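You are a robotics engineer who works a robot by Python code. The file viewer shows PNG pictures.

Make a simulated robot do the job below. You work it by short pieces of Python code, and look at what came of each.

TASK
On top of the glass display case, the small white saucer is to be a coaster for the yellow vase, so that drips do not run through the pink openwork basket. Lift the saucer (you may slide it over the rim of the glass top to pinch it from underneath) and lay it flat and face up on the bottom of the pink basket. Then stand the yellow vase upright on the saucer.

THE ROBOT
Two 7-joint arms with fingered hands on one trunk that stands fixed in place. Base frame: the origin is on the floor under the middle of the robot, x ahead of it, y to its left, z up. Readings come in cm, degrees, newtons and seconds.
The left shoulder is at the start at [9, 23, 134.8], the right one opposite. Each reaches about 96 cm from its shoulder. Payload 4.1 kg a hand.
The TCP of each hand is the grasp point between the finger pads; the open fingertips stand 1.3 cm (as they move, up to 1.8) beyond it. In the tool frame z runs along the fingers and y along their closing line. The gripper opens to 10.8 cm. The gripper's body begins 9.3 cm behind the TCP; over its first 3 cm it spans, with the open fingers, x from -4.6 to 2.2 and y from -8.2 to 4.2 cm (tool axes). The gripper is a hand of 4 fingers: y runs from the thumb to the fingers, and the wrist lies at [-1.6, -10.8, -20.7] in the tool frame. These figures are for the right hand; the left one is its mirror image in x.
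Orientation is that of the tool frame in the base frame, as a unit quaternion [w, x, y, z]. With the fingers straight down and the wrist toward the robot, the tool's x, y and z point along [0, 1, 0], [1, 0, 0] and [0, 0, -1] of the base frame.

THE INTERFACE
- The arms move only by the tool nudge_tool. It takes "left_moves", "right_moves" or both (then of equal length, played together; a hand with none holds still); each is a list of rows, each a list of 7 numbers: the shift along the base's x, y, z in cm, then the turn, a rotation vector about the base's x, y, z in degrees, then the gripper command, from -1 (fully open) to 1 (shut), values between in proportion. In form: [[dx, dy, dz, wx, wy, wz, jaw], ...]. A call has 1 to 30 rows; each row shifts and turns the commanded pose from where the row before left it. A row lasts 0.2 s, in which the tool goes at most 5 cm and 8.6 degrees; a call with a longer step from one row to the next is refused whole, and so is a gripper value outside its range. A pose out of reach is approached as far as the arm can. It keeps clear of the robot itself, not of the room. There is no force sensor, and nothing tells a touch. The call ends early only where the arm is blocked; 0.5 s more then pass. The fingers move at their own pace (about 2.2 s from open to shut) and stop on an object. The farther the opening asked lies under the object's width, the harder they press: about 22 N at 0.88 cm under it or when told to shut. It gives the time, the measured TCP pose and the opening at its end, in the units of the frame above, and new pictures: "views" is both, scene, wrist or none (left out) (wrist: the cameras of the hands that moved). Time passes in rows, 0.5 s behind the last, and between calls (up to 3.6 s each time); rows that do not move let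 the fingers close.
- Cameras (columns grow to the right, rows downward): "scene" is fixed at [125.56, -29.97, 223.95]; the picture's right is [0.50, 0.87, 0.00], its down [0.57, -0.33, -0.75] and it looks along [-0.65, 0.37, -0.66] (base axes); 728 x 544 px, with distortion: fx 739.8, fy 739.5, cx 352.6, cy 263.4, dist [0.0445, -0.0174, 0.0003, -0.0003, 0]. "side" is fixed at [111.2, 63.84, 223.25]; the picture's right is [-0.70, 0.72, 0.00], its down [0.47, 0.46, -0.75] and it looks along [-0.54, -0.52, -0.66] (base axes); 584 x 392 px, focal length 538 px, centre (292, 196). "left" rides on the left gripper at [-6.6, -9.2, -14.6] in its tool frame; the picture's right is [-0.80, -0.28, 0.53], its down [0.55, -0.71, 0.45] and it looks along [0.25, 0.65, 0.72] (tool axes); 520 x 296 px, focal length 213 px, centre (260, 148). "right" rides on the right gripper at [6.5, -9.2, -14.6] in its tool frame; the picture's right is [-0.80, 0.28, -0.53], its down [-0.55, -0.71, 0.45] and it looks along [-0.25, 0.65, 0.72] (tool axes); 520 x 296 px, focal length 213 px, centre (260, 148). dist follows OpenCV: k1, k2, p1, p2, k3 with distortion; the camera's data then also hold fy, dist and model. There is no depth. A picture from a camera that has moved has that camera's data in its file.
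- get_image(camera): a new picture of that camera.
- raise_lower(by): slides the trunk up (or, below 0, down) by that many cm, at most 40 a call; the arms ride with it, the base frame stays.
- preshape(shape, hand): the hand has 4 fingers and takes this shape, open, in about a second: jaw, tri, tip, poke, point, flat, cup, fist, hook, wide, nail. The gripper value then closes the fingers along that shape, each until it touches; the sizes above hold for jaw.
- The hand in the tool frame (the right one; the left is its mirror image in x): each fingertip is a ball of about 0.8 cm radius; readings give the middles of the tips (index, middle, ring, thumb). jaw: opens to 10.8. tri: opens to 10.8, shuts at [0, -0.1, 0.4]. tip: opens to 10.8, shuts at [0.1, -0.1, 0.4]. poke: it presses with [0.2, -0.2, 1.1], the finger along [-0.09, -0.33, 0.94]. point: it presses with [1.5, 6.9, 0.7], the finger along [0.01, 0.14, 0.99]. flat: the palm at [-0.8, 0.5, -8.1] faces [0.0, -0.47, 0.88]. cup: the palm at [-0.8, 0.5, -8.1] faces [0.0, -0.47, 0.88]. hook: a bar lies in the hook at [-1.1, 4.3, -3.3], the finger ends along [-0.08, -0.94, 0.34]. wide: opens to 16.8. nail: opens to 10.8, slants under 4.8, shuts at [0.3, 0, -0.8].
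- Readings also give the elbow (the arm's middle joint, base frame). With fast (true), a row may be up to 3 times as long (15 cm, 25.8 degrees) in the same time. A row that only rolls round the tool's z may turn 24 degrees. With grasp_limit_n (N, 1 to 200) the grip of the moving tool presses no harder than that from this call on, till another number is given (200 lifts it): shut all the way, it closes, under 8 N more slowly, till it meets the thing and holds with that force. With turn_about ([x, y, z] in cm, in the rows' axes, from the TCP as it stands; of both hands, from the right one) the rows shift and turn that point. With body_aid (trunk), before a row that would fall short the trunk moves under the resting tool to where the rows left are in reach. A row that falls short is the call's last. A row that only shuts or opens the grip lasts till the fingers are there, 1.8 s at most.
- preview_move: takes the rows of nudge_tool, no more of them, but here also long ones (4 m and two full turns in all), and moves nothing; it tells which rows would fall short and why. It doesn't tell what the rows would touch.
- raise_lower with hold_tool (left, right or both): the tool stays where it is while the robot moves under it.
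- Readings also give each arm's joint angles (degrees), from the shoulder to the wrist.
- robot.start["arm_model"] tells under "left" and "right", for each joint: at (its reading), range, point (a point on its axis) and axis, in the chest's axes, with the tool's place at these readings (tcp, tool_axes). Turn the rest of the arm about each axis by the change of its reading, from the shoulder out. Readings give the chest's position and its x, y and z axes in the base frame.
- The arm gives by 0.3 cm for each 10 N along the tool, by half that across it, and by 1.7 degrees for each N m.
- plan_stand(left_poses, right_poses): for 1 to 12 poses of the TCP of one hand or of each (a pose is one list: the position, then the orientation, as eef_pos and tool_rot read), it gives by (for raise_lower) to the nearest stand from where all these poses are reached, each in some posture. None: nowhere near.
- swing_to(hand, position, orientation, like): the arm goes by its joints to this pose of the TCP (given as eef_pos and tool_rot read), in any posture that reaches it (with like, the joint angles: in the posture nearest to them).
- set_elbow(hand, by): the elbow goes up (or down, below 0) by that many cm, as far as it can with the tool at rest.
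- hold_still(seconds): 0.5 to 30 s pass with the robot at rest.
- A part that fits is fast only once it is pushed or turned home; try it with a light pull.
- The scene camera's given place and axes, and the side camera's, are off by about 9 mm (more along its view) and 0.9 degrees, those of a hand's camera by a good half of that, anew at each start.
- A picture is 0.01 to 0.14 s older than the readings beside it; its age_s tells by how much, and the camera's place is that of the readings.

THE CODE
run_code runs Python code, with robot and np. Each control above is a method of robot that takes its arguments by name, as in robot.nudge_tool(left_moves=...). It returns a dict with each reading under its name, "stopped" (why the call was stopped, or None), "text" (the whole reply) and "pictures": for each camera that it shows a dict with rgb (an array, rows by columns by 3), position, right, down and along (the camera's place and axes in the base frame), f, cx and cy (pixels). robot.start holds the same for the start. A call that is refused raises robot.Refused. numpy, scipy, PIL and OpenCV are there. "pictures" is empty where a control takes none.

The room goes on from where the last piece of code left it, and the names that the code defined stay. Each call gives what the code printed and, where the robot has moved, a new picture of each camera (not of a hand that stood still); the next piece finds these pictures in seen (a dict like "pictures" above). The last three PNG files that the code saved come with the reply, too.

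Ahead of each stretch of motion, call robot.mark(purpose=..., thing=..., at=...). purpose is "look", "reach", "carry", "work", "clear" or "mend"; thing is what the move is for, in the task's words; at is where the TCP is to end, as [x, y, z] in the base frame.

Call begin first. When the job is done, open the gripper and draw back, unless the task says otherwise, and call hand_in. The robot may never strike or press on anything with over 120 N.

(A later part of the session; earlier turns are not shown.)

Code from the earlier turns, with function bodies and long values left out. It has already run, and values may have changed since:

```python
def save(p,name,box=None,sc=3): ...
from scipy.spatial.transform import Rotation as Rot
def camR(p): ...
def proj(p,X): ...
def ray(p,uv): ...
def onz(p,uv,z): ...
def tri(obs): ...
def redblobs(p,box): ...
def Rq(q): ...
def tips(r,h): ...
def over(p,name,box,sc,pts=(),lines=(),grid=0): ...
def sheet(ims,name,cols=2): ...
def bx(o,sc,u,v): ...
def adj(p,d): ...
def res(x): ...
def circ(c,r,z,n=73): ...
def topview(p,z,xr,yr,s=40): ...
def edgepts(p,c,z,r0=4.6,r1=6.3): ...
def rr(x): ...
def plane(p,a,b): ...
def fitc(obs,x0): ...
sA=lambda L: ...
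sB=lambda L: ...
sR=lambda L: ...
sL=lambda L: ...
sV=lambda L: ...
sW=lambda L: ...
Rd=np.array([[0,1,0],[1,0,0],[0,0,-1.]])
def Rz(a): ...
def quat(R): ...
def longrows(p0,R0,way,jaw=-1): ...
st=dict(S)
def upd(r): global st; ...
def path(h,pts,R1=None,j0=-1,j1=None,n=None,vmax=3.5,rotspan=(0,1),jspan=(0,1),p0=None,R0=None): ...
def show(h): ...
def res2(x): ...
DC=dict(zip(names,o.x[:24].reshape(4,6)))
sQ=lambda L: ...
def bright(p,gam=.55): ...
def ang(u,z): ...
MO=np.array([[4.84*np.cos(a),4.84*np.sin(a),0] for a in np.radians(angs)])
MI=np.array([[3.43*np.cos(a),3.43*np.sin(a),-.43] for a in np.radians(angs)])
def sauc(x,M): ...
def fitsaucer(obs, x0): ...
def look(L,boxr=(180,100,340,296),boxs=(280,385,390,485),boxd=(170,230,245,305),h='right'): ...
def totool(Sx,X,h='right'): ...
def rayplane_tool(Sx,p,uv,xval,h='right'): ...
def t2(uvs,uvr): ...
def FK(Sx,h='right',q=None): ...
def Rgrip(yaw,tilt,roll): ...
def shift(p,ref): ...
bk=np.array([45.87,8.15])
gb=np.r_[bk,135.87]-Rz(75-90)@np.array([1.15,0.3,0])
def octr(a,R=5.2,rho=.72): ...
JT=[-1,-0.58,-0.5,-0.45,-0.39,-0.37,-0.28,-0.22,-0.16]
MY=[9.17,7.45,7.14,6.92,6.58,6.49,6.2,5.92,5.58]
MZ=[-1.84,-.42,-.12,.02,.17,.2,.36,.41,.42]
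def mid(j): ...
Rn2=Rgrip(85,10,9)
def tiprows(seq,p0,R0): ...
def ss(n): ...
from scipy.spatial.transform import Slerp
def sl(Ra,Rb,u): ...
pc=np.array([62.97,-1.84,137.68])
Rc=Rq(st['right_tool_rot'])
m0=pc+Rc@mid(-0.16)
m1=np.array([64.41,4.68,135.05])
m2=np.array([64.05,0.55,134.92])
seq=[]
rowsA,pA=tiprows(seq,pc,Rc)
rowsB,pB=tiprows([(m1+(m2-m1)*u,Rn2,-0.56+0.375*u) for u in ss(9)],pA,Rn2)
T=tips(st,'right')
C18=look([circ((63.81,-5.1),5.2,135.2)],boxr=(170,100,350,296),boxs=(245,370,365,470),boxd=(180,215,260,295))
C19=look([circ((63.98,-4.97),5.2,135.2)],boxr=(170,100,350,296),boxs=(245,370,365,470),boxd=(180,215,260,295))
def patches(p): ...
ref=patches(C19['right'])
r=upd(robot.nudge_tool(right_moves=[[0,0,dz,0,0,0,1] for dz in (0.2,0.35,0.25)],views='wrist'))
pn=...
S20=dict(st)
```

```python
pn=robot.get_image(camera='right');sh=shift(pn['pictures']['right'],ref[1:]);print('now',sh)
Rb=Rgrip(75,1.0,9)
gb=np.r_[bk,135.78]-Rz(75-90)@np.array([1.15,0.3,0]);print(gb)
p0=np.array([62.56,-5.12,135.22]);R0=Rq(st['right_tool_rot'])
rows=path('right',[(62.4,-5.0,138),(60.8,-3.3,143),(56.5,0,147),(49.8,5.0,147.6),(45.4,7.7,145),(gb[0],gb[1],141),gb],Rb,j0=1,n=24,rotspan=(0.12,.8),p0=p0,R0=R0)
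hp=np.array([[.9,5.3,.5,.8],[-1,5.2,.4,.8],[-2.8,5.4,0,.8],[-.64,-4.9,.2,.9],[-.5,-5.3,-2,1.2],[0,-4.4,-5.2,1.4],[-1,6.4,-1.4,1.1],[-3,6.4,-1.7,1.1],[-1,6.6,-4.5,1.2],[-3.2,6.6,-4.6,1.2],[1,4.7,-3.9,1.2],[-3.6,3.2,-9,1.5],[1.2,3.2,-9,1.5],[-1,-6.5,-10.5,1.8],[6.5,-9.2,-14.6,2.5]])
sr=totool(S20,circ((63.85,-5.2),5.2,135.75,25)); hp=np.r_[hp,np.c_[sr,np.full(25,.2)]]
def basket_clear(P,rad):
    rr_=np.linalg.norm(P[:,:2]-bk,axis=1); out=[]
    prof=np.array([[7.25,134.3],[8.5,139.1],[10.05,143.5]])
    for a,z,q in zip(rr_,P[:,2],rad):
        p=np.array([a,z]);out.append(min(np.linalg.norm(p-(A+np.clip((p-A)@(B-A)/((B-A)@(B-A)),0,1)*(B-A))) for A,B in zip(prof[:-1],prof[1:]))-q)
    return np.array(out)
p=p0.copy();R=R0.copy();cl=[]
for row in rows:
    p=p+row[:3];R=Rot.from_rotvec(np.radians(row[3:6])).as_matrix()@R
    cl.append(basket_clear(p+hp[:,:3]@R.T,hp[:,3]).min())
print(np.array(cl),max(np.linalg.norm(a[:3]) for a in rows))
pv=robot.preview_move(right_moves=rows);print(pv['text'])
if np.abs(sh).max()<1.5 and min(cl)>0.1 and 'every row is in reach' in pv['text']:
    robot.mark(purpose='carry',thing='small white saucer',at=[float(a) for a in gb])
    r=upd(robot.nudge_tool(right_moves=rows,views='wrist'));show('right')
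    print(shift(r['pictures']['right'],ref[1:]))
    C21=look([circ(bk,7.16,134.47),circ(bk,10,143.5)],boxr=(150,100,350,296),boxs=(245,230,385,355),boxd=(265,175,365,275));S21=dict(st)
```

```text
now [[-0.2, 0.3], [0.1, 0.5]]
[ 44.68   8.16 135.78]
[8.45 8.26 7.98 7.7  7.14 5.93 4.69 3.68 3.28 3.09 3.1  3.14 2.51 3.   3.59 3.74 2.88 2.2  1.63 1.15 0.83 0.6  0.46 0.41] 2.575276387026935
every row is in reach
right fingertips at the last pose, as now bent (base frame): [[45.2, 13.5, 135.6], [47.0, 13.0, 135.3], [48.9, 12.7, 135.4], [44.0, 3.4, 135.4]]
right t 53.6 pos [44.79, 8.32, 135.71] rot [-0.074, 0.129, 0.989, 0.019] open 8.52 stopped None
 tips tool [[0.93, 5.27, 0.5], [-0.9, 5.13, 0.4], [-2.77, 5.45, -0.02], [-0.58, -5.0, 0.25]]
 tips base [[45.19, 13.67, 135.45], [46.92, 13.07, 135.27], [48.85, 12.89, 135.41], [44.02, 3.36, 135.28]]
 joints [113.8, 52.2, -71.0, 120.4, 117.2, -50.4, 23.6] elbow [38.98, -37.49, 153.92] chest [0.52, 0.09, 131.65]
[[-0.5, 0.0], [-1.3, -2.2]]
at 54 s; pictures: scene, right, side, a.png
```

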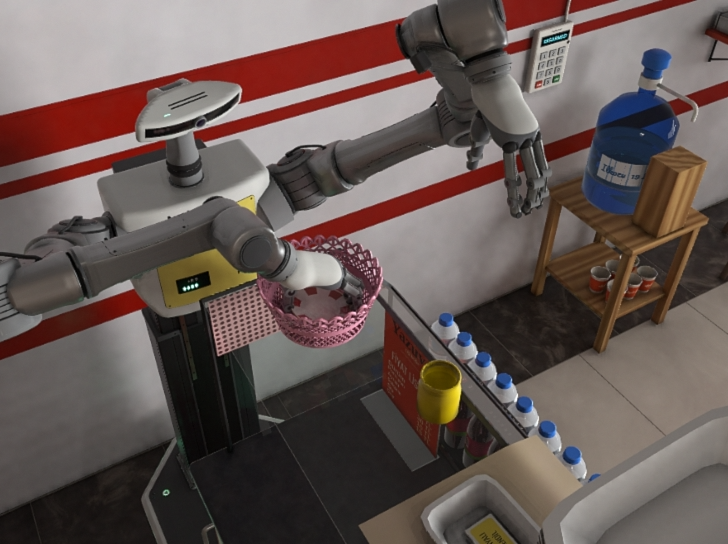

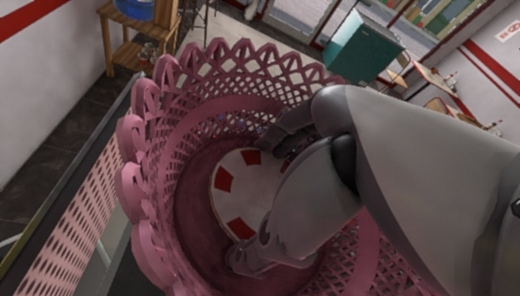

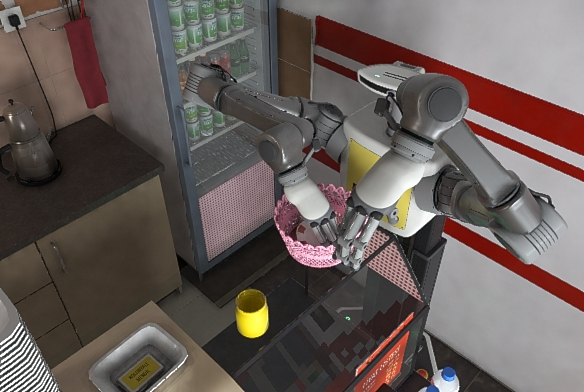

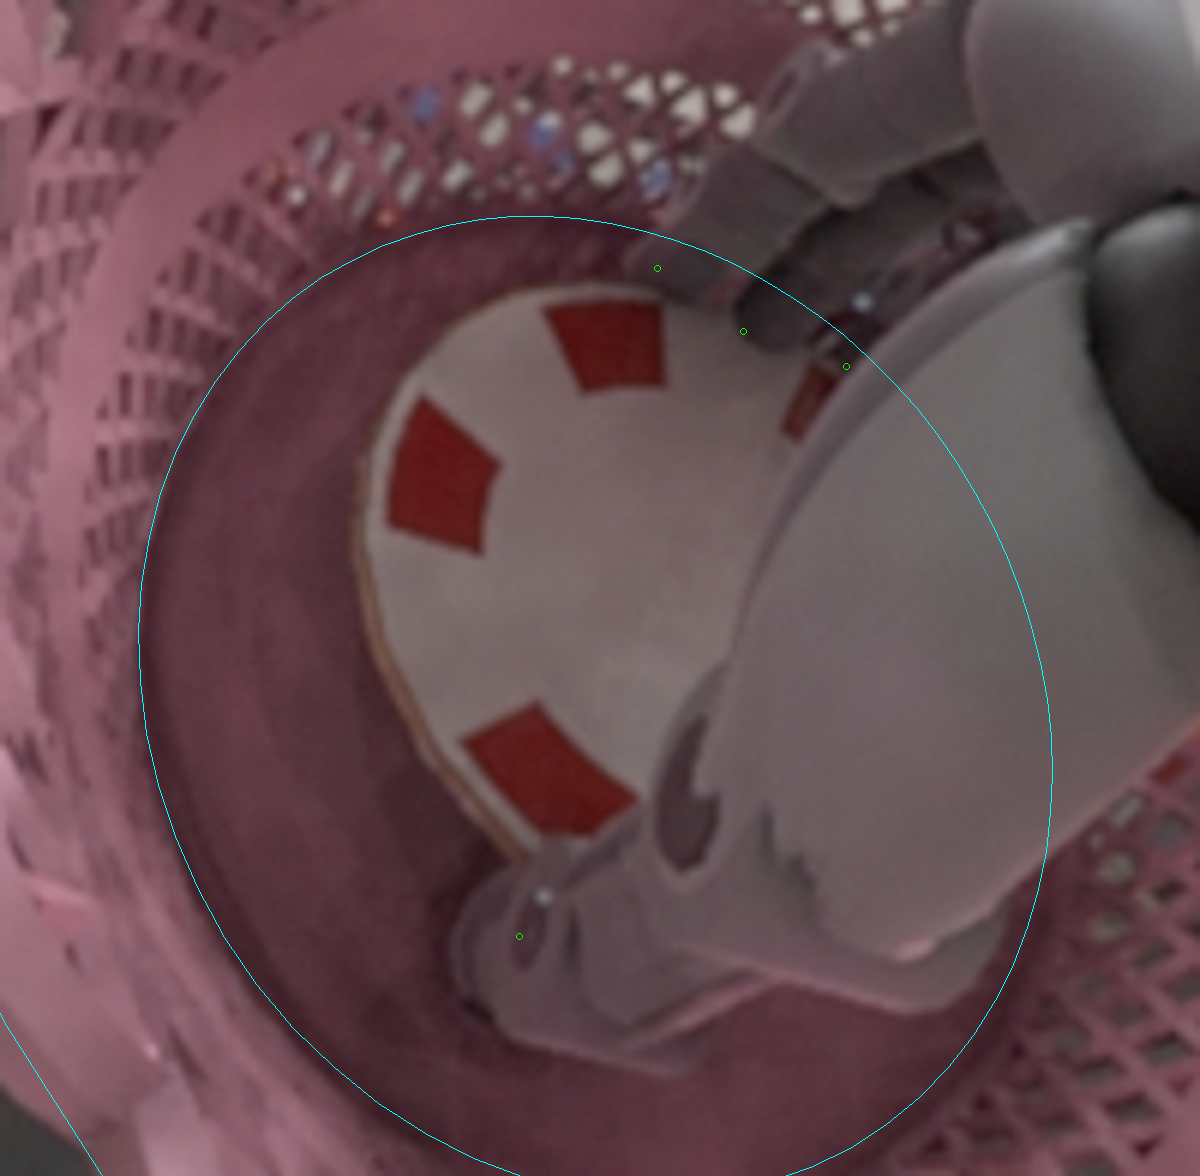

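```python
dy=Rz(75)@np.array([-0.22,0,0])
rows=[[float(dy[0]/2),float(dy[1]/2),-0.03,0,0,0,-0.10],[float(dy[0]/2),float(dy[1]/2),-0.02,0,0,0,-0.17],[0,0,0,0,0,0,-0.24],[0,0,0,0,0,0,-0.25]]
r=upd(robot.nudge_tool(right_moves=rows));show('right')
C22=look([circ(bk,7.16,134.47),circ(bk,5.2,135.55)],boxr=(150,100,350,296),boxs=(255,240,375,350),boxd=(270,180,350,270));S22=dict(st)
```

```text
right t 55.5 pos [44.69, 8.2, 135.82] rot [-0.074, 0.128, 0.989, 0.018] open 10.28 stopped None
 tips tool [[0.79, 5.54, 0.66], [-1.09, 5.99, 0.42], [-2.73, 6.14, -0.05], [-0.67, -6.04, 0.24]]
 tips base [[45.26, 13.79, 135.38], [47.2, 13.74, 135.34], [48.88, 13.45, 135.56], [43.75, 2.21, 135.38]]
 joints [113.8, 52.4, -70.9, 120.4, 117.4, -50.7, 23.5] elbow [38.89, -37.48, 154.28] chest [0.55, 0.1, 131.65]
at 55 s; pictures: scene, right, side, a.png, b.png
```

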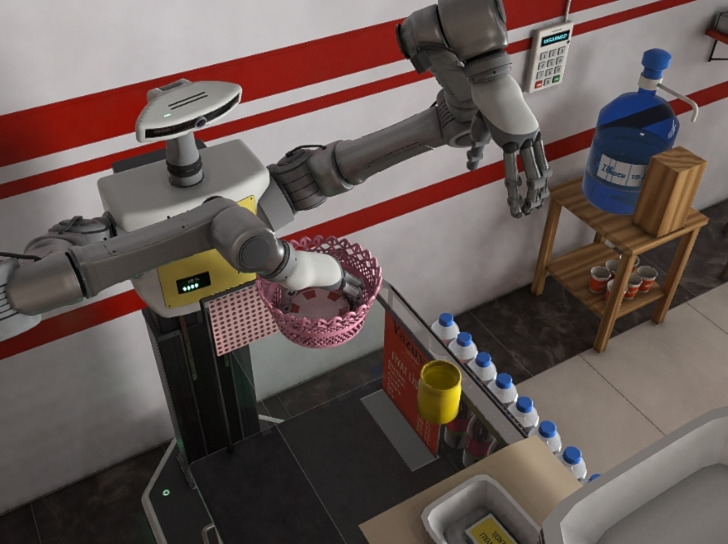

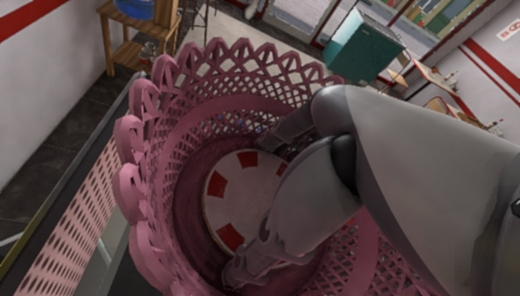

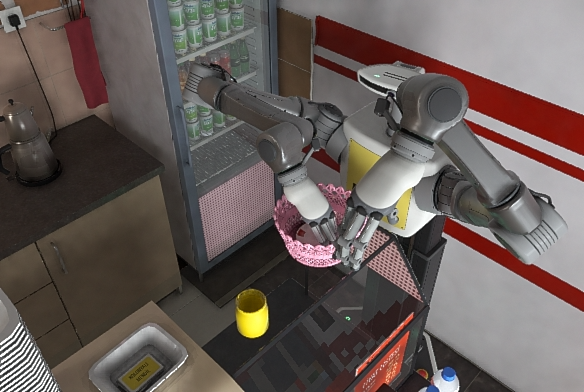

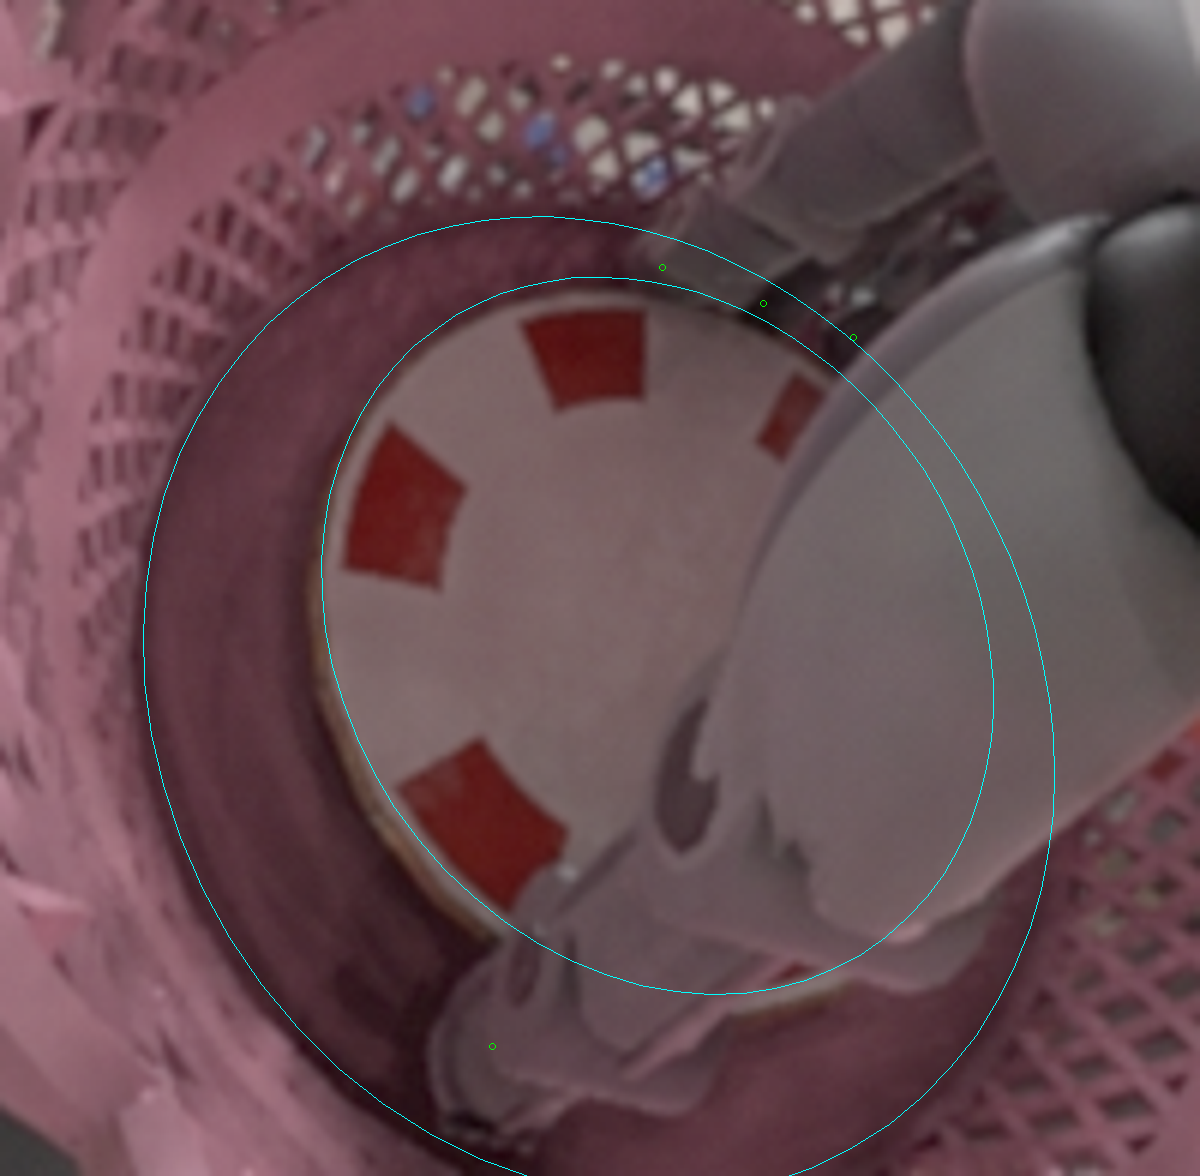

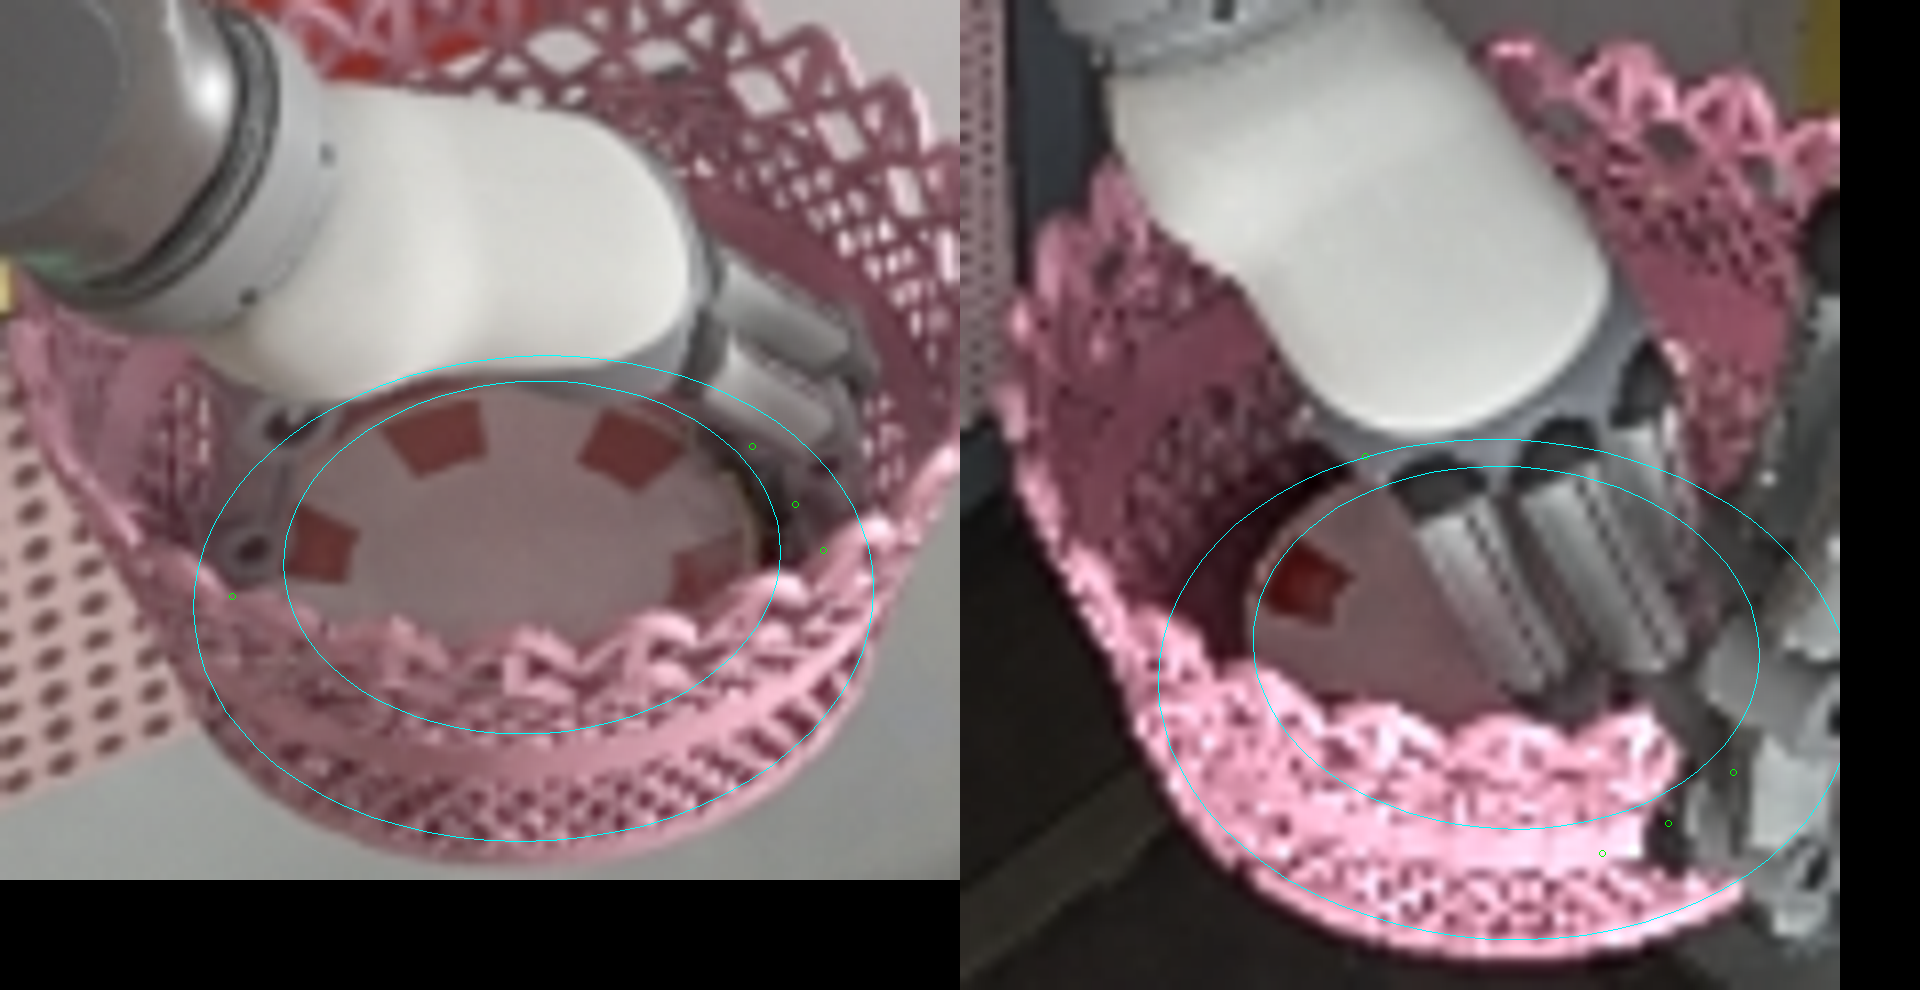

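```python
oR=[(C22['right'],bx((150,100),6,*u),MO) for u in [(520,324),(646,309),(799,372),(391,422),(341,568),(395,787)]]+[(C22['right'],bx((150,100),6,*u),MI) for u in [(556,413),(644,399),(754,443),(469,487),(441,592),(482,736),(570,832)]]
x,s=fitsaucer(oR,[45.8,7.9,135.7,0,0,7]);print(x,s)
print('tip radii',np.linalg.norm(tips(st,'right')[:,:2]-x[:2],axis=1))
p0=np.array(st['right_eef_pos']);park=np.array([48,-21,151.])
rows=path('right',[p0+[0,0,2.5],p0+[0,0,7],p0+[0.2,-2,12.5],(46,-6,151),park],Rgrip(40,0,3),j0=-0.25,j1=-0.33,n=17,rotspan=(.35,1),jspan=(0.01,.12))
print(np.array(rows).round(2))
pv=robot.preview_move(right_moves=rows);print(pv['text'])
if abs(x[3])<3 and abs(x[4])<3 and 'every row is in reach' in pv['text']:
    robot.mark(purpose='clear',thing='small white saucer',at=[float(a) for a in park])
    r=upd(robot.nudge_tool(right_moves=rows,views='both'));show('right')
    C23={k:adj(robot.get_image(camera=k)['pictures'][k],DC[k]) for k in ('scene','side','left')}
    sheet([over(bright(C23['scene'],.7),None,(255,235,385,350),7,[],[circ(x[:2],5.2,135.55)]),over(C23['side'],None,(270,180,360,270),9,[],[circ(x[:2],5.2,135.55)])],'a.png')
```

```text
[ 45.79   7.79 135.7   -0.4   -0.4   10.09] 0.22995784576470343
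tip radii [6.02 6.11 6.44 5.94]
[[ 0.    0.    0.4  -0.   -0.   -0.   -0.25]
 [ 0.    0.    1.15 -0.   -0.   -0.   -0.27]
 [ 0.    0.    1.79 -0.   -0.   -0.   -0.3 ]
 [ 0.    0.    2.35 -0.   -0.   -0.   -0.33]
 [ 0.02 -0.18  2.85 -0.   -0.   -0.   -0.33]
 [ 0.12 -1.21  3.2  -0.   -0.   -0.   -0.33]
 [ 0.18 -1.94  1.5  -0.11 -0.13 -1.03 -0.33]
 [ 0.28 -3.29  1.03 -0.52 -0.58 -4.71 -0.33]
 [ 0.35 -3.99  0.68 -0.53 -0.59 -4.77 -0.33]
 [ 0.37 -3.77  0.22 -0.52 -0.58 -4.71 -0.33]
 [ 0.38 -3.32  0.   -0.5  -0.56 -4.51 -0.33]
 [ 0.39 -3.09  0.   -0.46 -0.52 -4.18 -0.33]
 [ 0.37 -2.76  0.   -0.41 -0.46 -3.71 -0.33]
 [ 0.33 -2.32  0.   -0.35 -0.39 -3.12 -0.33]
 [ 0.27 -1.79  0.   -0.27 -0.3  -2.39 -0.33]
 [ 0.18 -1.15  0.   -0.17 -0.19 -1.53 -0.33]
 [ 0.06 -0.4   0.   -0.06 -0.07 -0.54 -0.33]]
every row is in reach
right fingertips at the last pose, as now bent (base frame): [[51.7, -17.0, 150.3], [53.3, -18.1, 150.4], [54.4, -19.4, 150.7], [43.8, -25.6, 150.7]]
right t 59.9 pos [48.05, -20.87, 150.85] rot [-0.025, 0.426, 0.904, 0.012] open 10.4 stopped None
 tips tool [[0.88, 5.9, 0.52], [-1.01, 6.41, 0.38], [-2.8, 6.43, -0.06], [-0.76, -6.3, 0.11]]
 tips base [[52.02, -16.41, 150.38], [53.62, -17.55, 150.42], [54.79, -18.94, 150.76], [43.67, -25.46, 150.7]]
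 joints [121.7, 86.0, -66.7, 114.3, 124.2, -79.6, 27.2] elbow [22.35, -53.41, 154.47] chest [0.47, 0.09, 131.81]
at 60 s; pictures: scene, right, side, a.png
```

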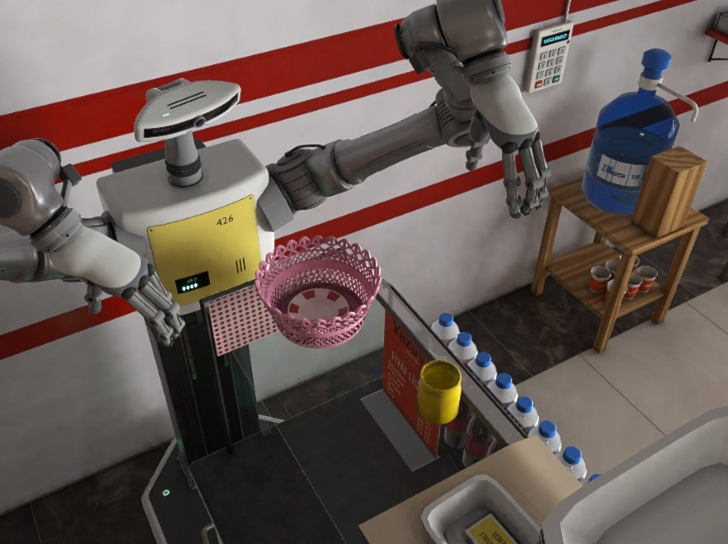

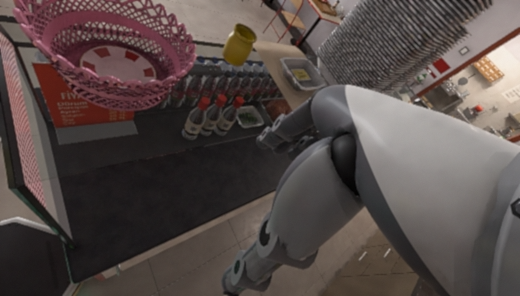

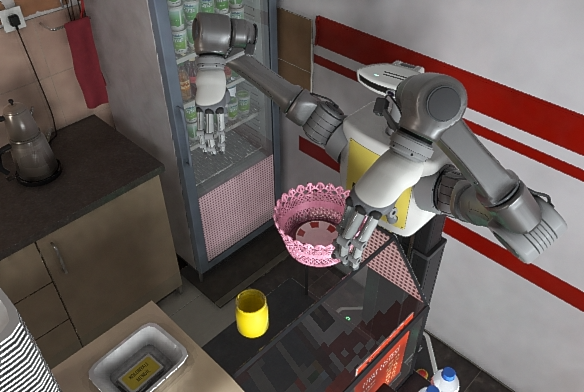

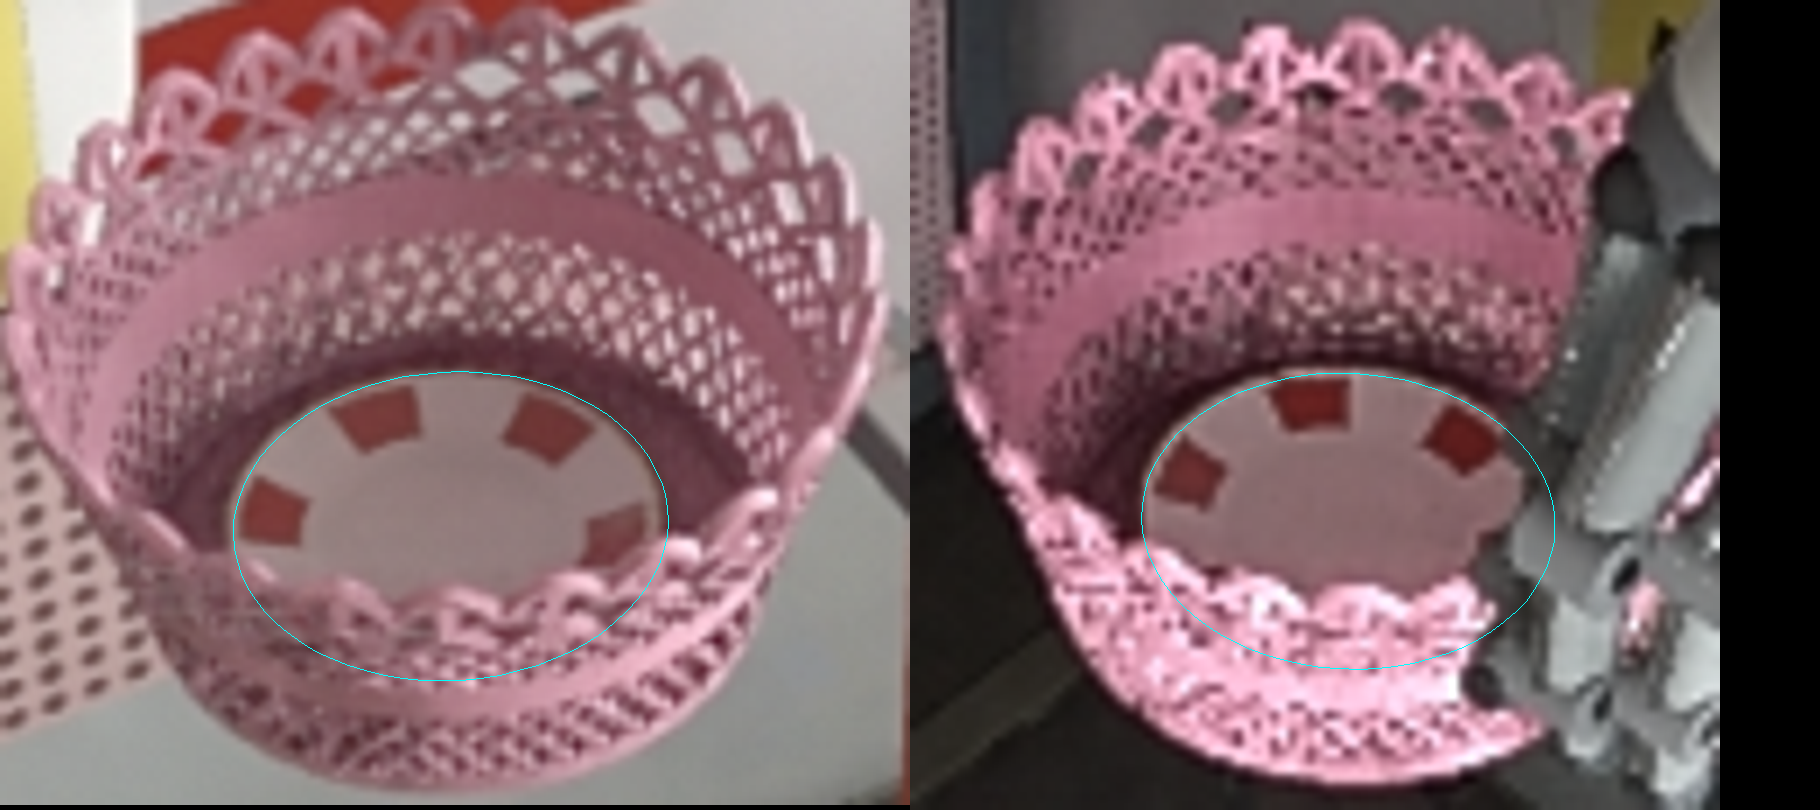

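```python
oS=[(C23['scene'],bx((255,235),7,*u),MO) for u in [(326,408),(413,384),(524,393),(598,430),(258,478),(238,541),(645,506)]]+[(C23['scene'],bx((255,235),7,*u),MI) for u in [(362,455),(422,436),(502,441),(554,468),(309,498),(299,546),(586,522)]]
oD=[(C23['side'],bx((270,180),9,u[0]-910,u[1]),MO) for u in [(1268,388),(1351,379),(1450,403),(1503,441),(1183,441),(1153,492)]]+[(C23['side'],bx((270,180),9,u[0]-910,u[1]),MI) for u in [(1286,433),(1350,427),(1421,443),(1467,477),(1227,469),(1209,513)]]
xs,s=fitsaucer(oS+oD,[45.8,7.8,135.65,0,0,10]);print(xs,s)
vc=np.array([71.69,13.93])
RL=Rz(-20)@Rd
gv=np.r_[vc,139.3]-RL@np.array([0.45,0,0])
hv=gv+[0,0,6.0]
rows=path('left',[hv+[-2.5,3.5,5],hv],RL,j0=-1,j1=-0.75,vmax=4,jspan=(.2,.9))
pv=robot.preview_move(left_moves=rows);print(len(rows),pv['text'])
robot.mark(purpose='reach',thing='yellow vase',at=[float(a) for a in gv])
r=upd(robot.nudge_tool(left_moves=rows,views='both'));show('left')
LV=[circ(vc,2.89,141.87),circ(vc,2.97,134.35),circ(vc,3.12,139)]
C24=look(LV,boxr=(180,80,380,296),boxs=(385,290,495,430),boxd=(205,255,290,345),h='left');S24=dict(st)
```

```text
[ 45.72   7.57 135.55   0.41   0.85  10.01] 0.27884139697156857
10 every row is in reach
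left fingertips at the last pose, as now bent (base frame): [[76.7, 10.7, 144.9], [77.4, 12.4, 144.9], [78.1, 14.1, 145.3], [65.8, 16.3, 145.1]]
left t 65.5 pos [71.47, 13.55, 145.23] rot [0.001, 0.818, 0.575, 0.002] open 9.53 stopped None
 tips tool [[-0.87, 5.55, 0.39], [0.99, 5.46, 0.39], [2.8, 5.56, 0.05], [0.7, -5.51, 0.24]]
 tips base [[76.4, 10.85, 144.86], [76.94, 12.63, 144.86], [77.65, 14.3, 145.21], [66.52, 16.07, 144.97]]
 joints [104.0, 54.2, -60.1, 87.4, 87.5, -84.7, 38.8] elbow [40.02, 40.21, 149.65] chest [0.53, -0.11, 131.7]
at 66 s; pictures: scene, left, side, a.png, b.png
```

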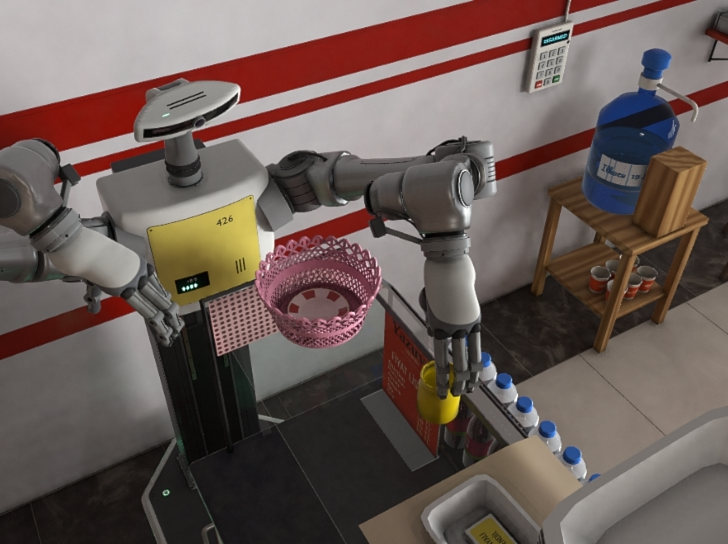

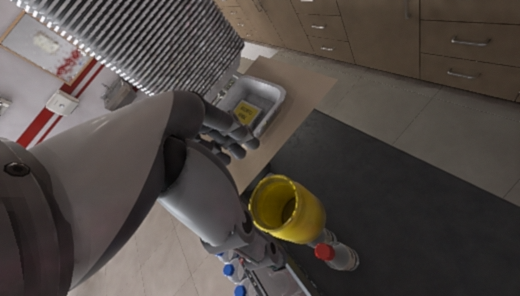

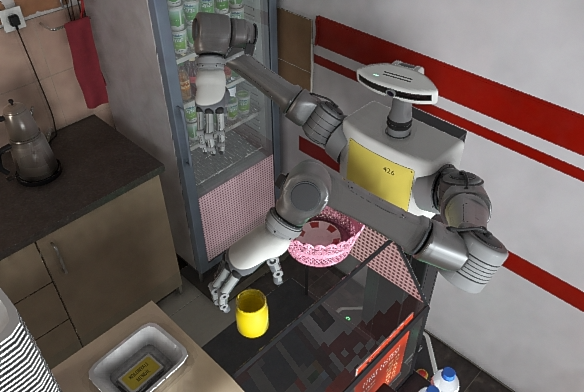

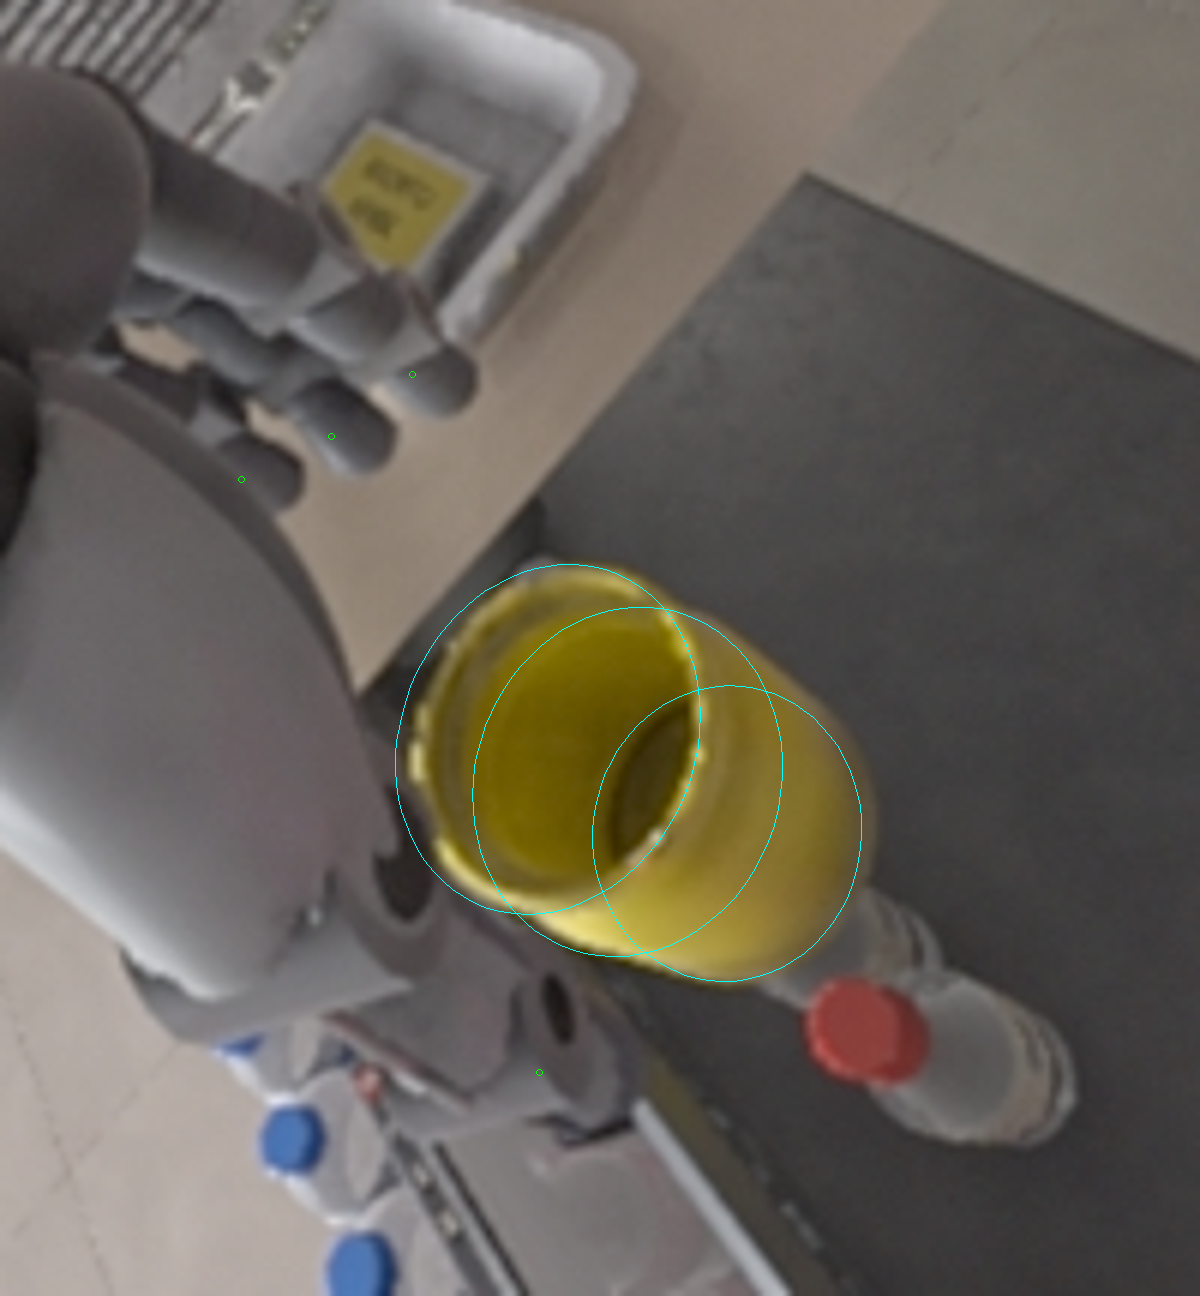

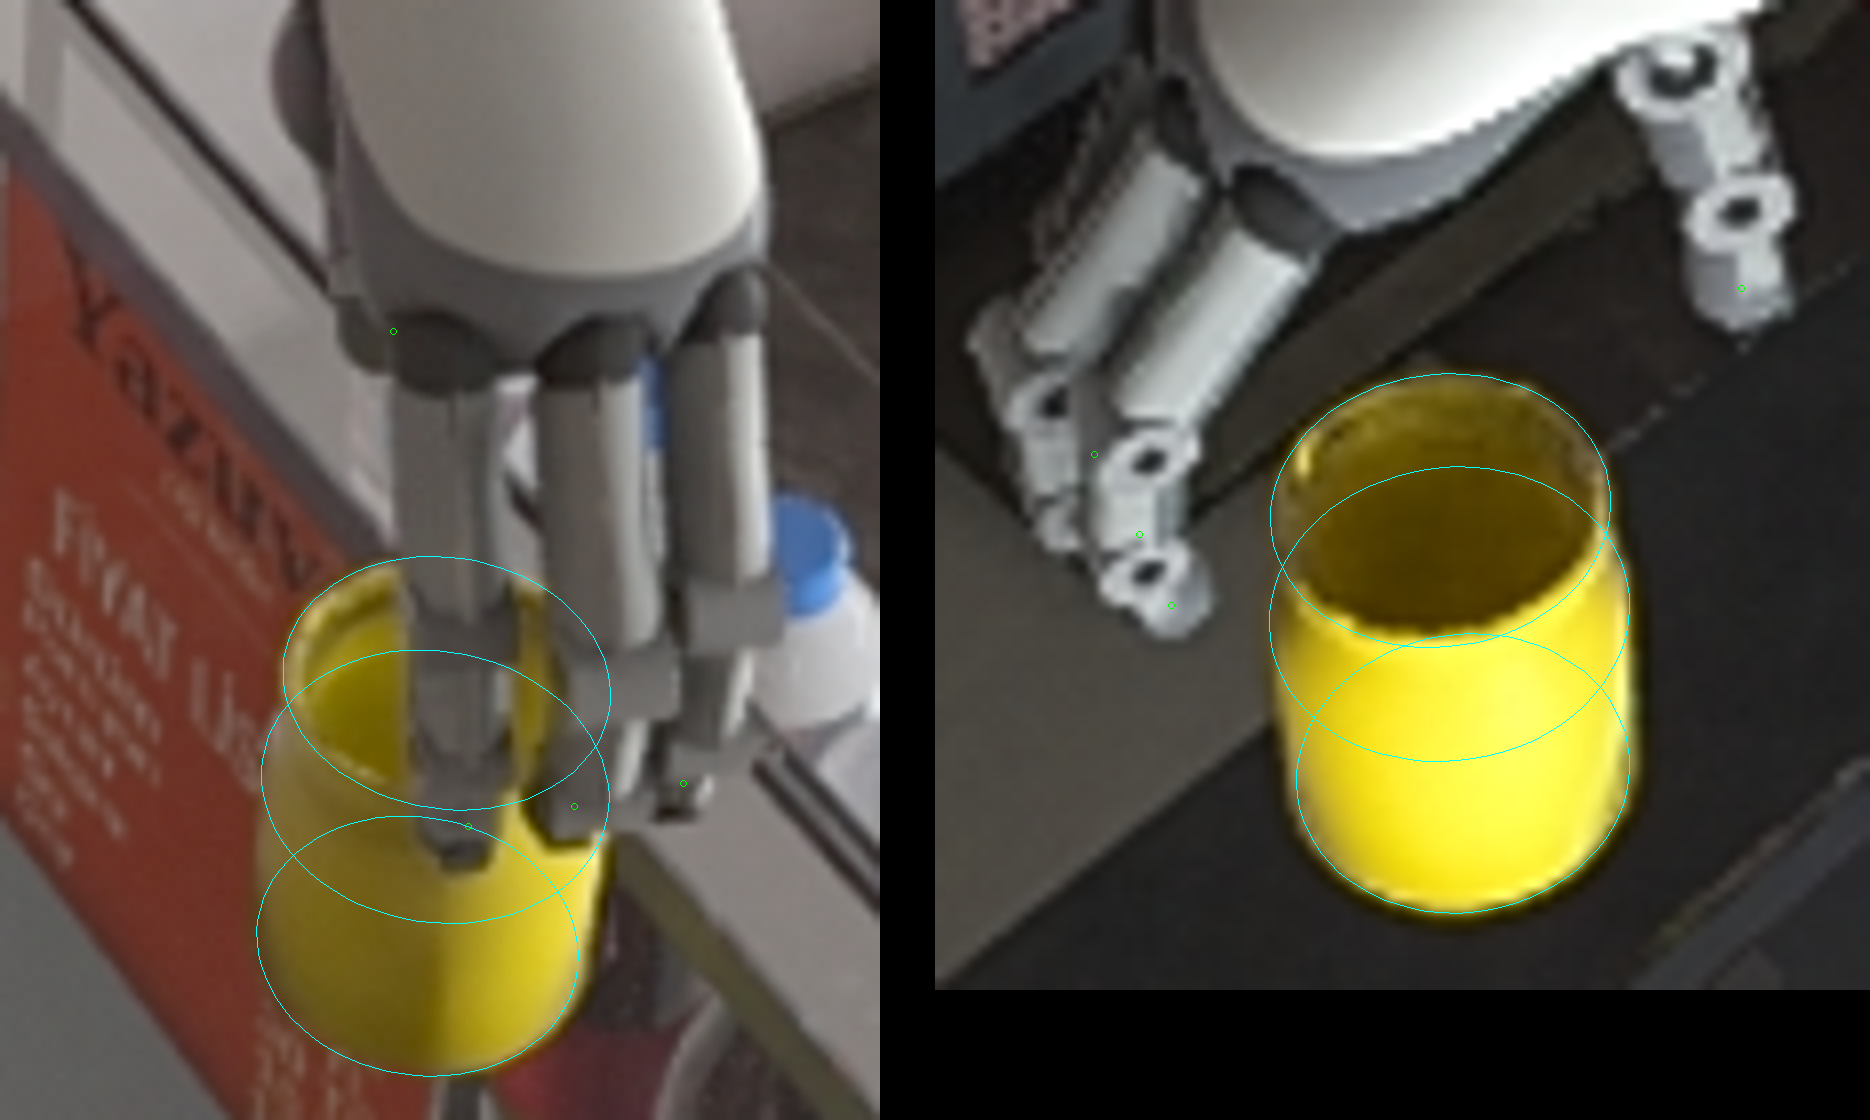

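```python
gv=np.array([71.55,13.47,139.2])
robot.mark(purpose='reach',thing='yellow vase',at=[float(a) for a in gv])
rows=path('left',[gv],None,j0=-0.75,j1=-0.62,n=5,jspan=(.4,1))
r=upd(robot.nudge_tool(left_moves=rows));show('left')
if not st['stopped']:
    r=upd(robot.nudge_tool(left_moves=[[0,0,0,0,0,0,1]]*3,grasp_limit_n=15));show('left')
C25=look(LV,boxr=(180,80,380,296),boxs=(385,320,495,430),boxd=(210,265,290,345),h='left');S25=dict(st)
```

```text
left t 67.4 pos [71.55, 13.57, 139.12] rot [0.001, 0.818, 0.575, 0.002] open 8.98 stopped None
 tips tool [[-0.85, 5.11, 0.39], [0.96, 5.12, 0.37], [2.71, 5.19, -0.02], [0.57, -5.12, 0.34]]
 tips base [[76.07, 11.04, 138.75], [76.69, 12.74, 138.77], [77.35, 14.36, 139.17], [66.93, 15.84, 138.76]]
 joints [98.4, 56.3, -61.9, 94.9, 84.1, -79.7, 42.8] elbow [40.04, 42.29, 146.83] chest [0.52, -0.04, 131.94]
left t 70.3 pos [71.55, 13.58, 139.16] rot [0.001, 0.818, 0.575, 0.002] open 5.07 stopped None
 tips tool [[-0.89, 3.16, 0.36], [1.06, 3.51, 0.4], [2.77, 2.71, 0.02], [0.32, -3.56, 0.28]]
 tips base [[74.22, 11.67, 138.81], [75.21, 13.39, 138.78], [75.04, 15.27, 139.16], [68.31, 15.09, 138.87]]
 joints [98.5, 56.3, -61.9, 94.9, 84.1, -79.8, 42.8] elbow [40.04, 42.29, 146.83] chest [0.52, -0.05, 131.94]
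at 71 s; pictures: scene, left, side, a.png, b.png
```

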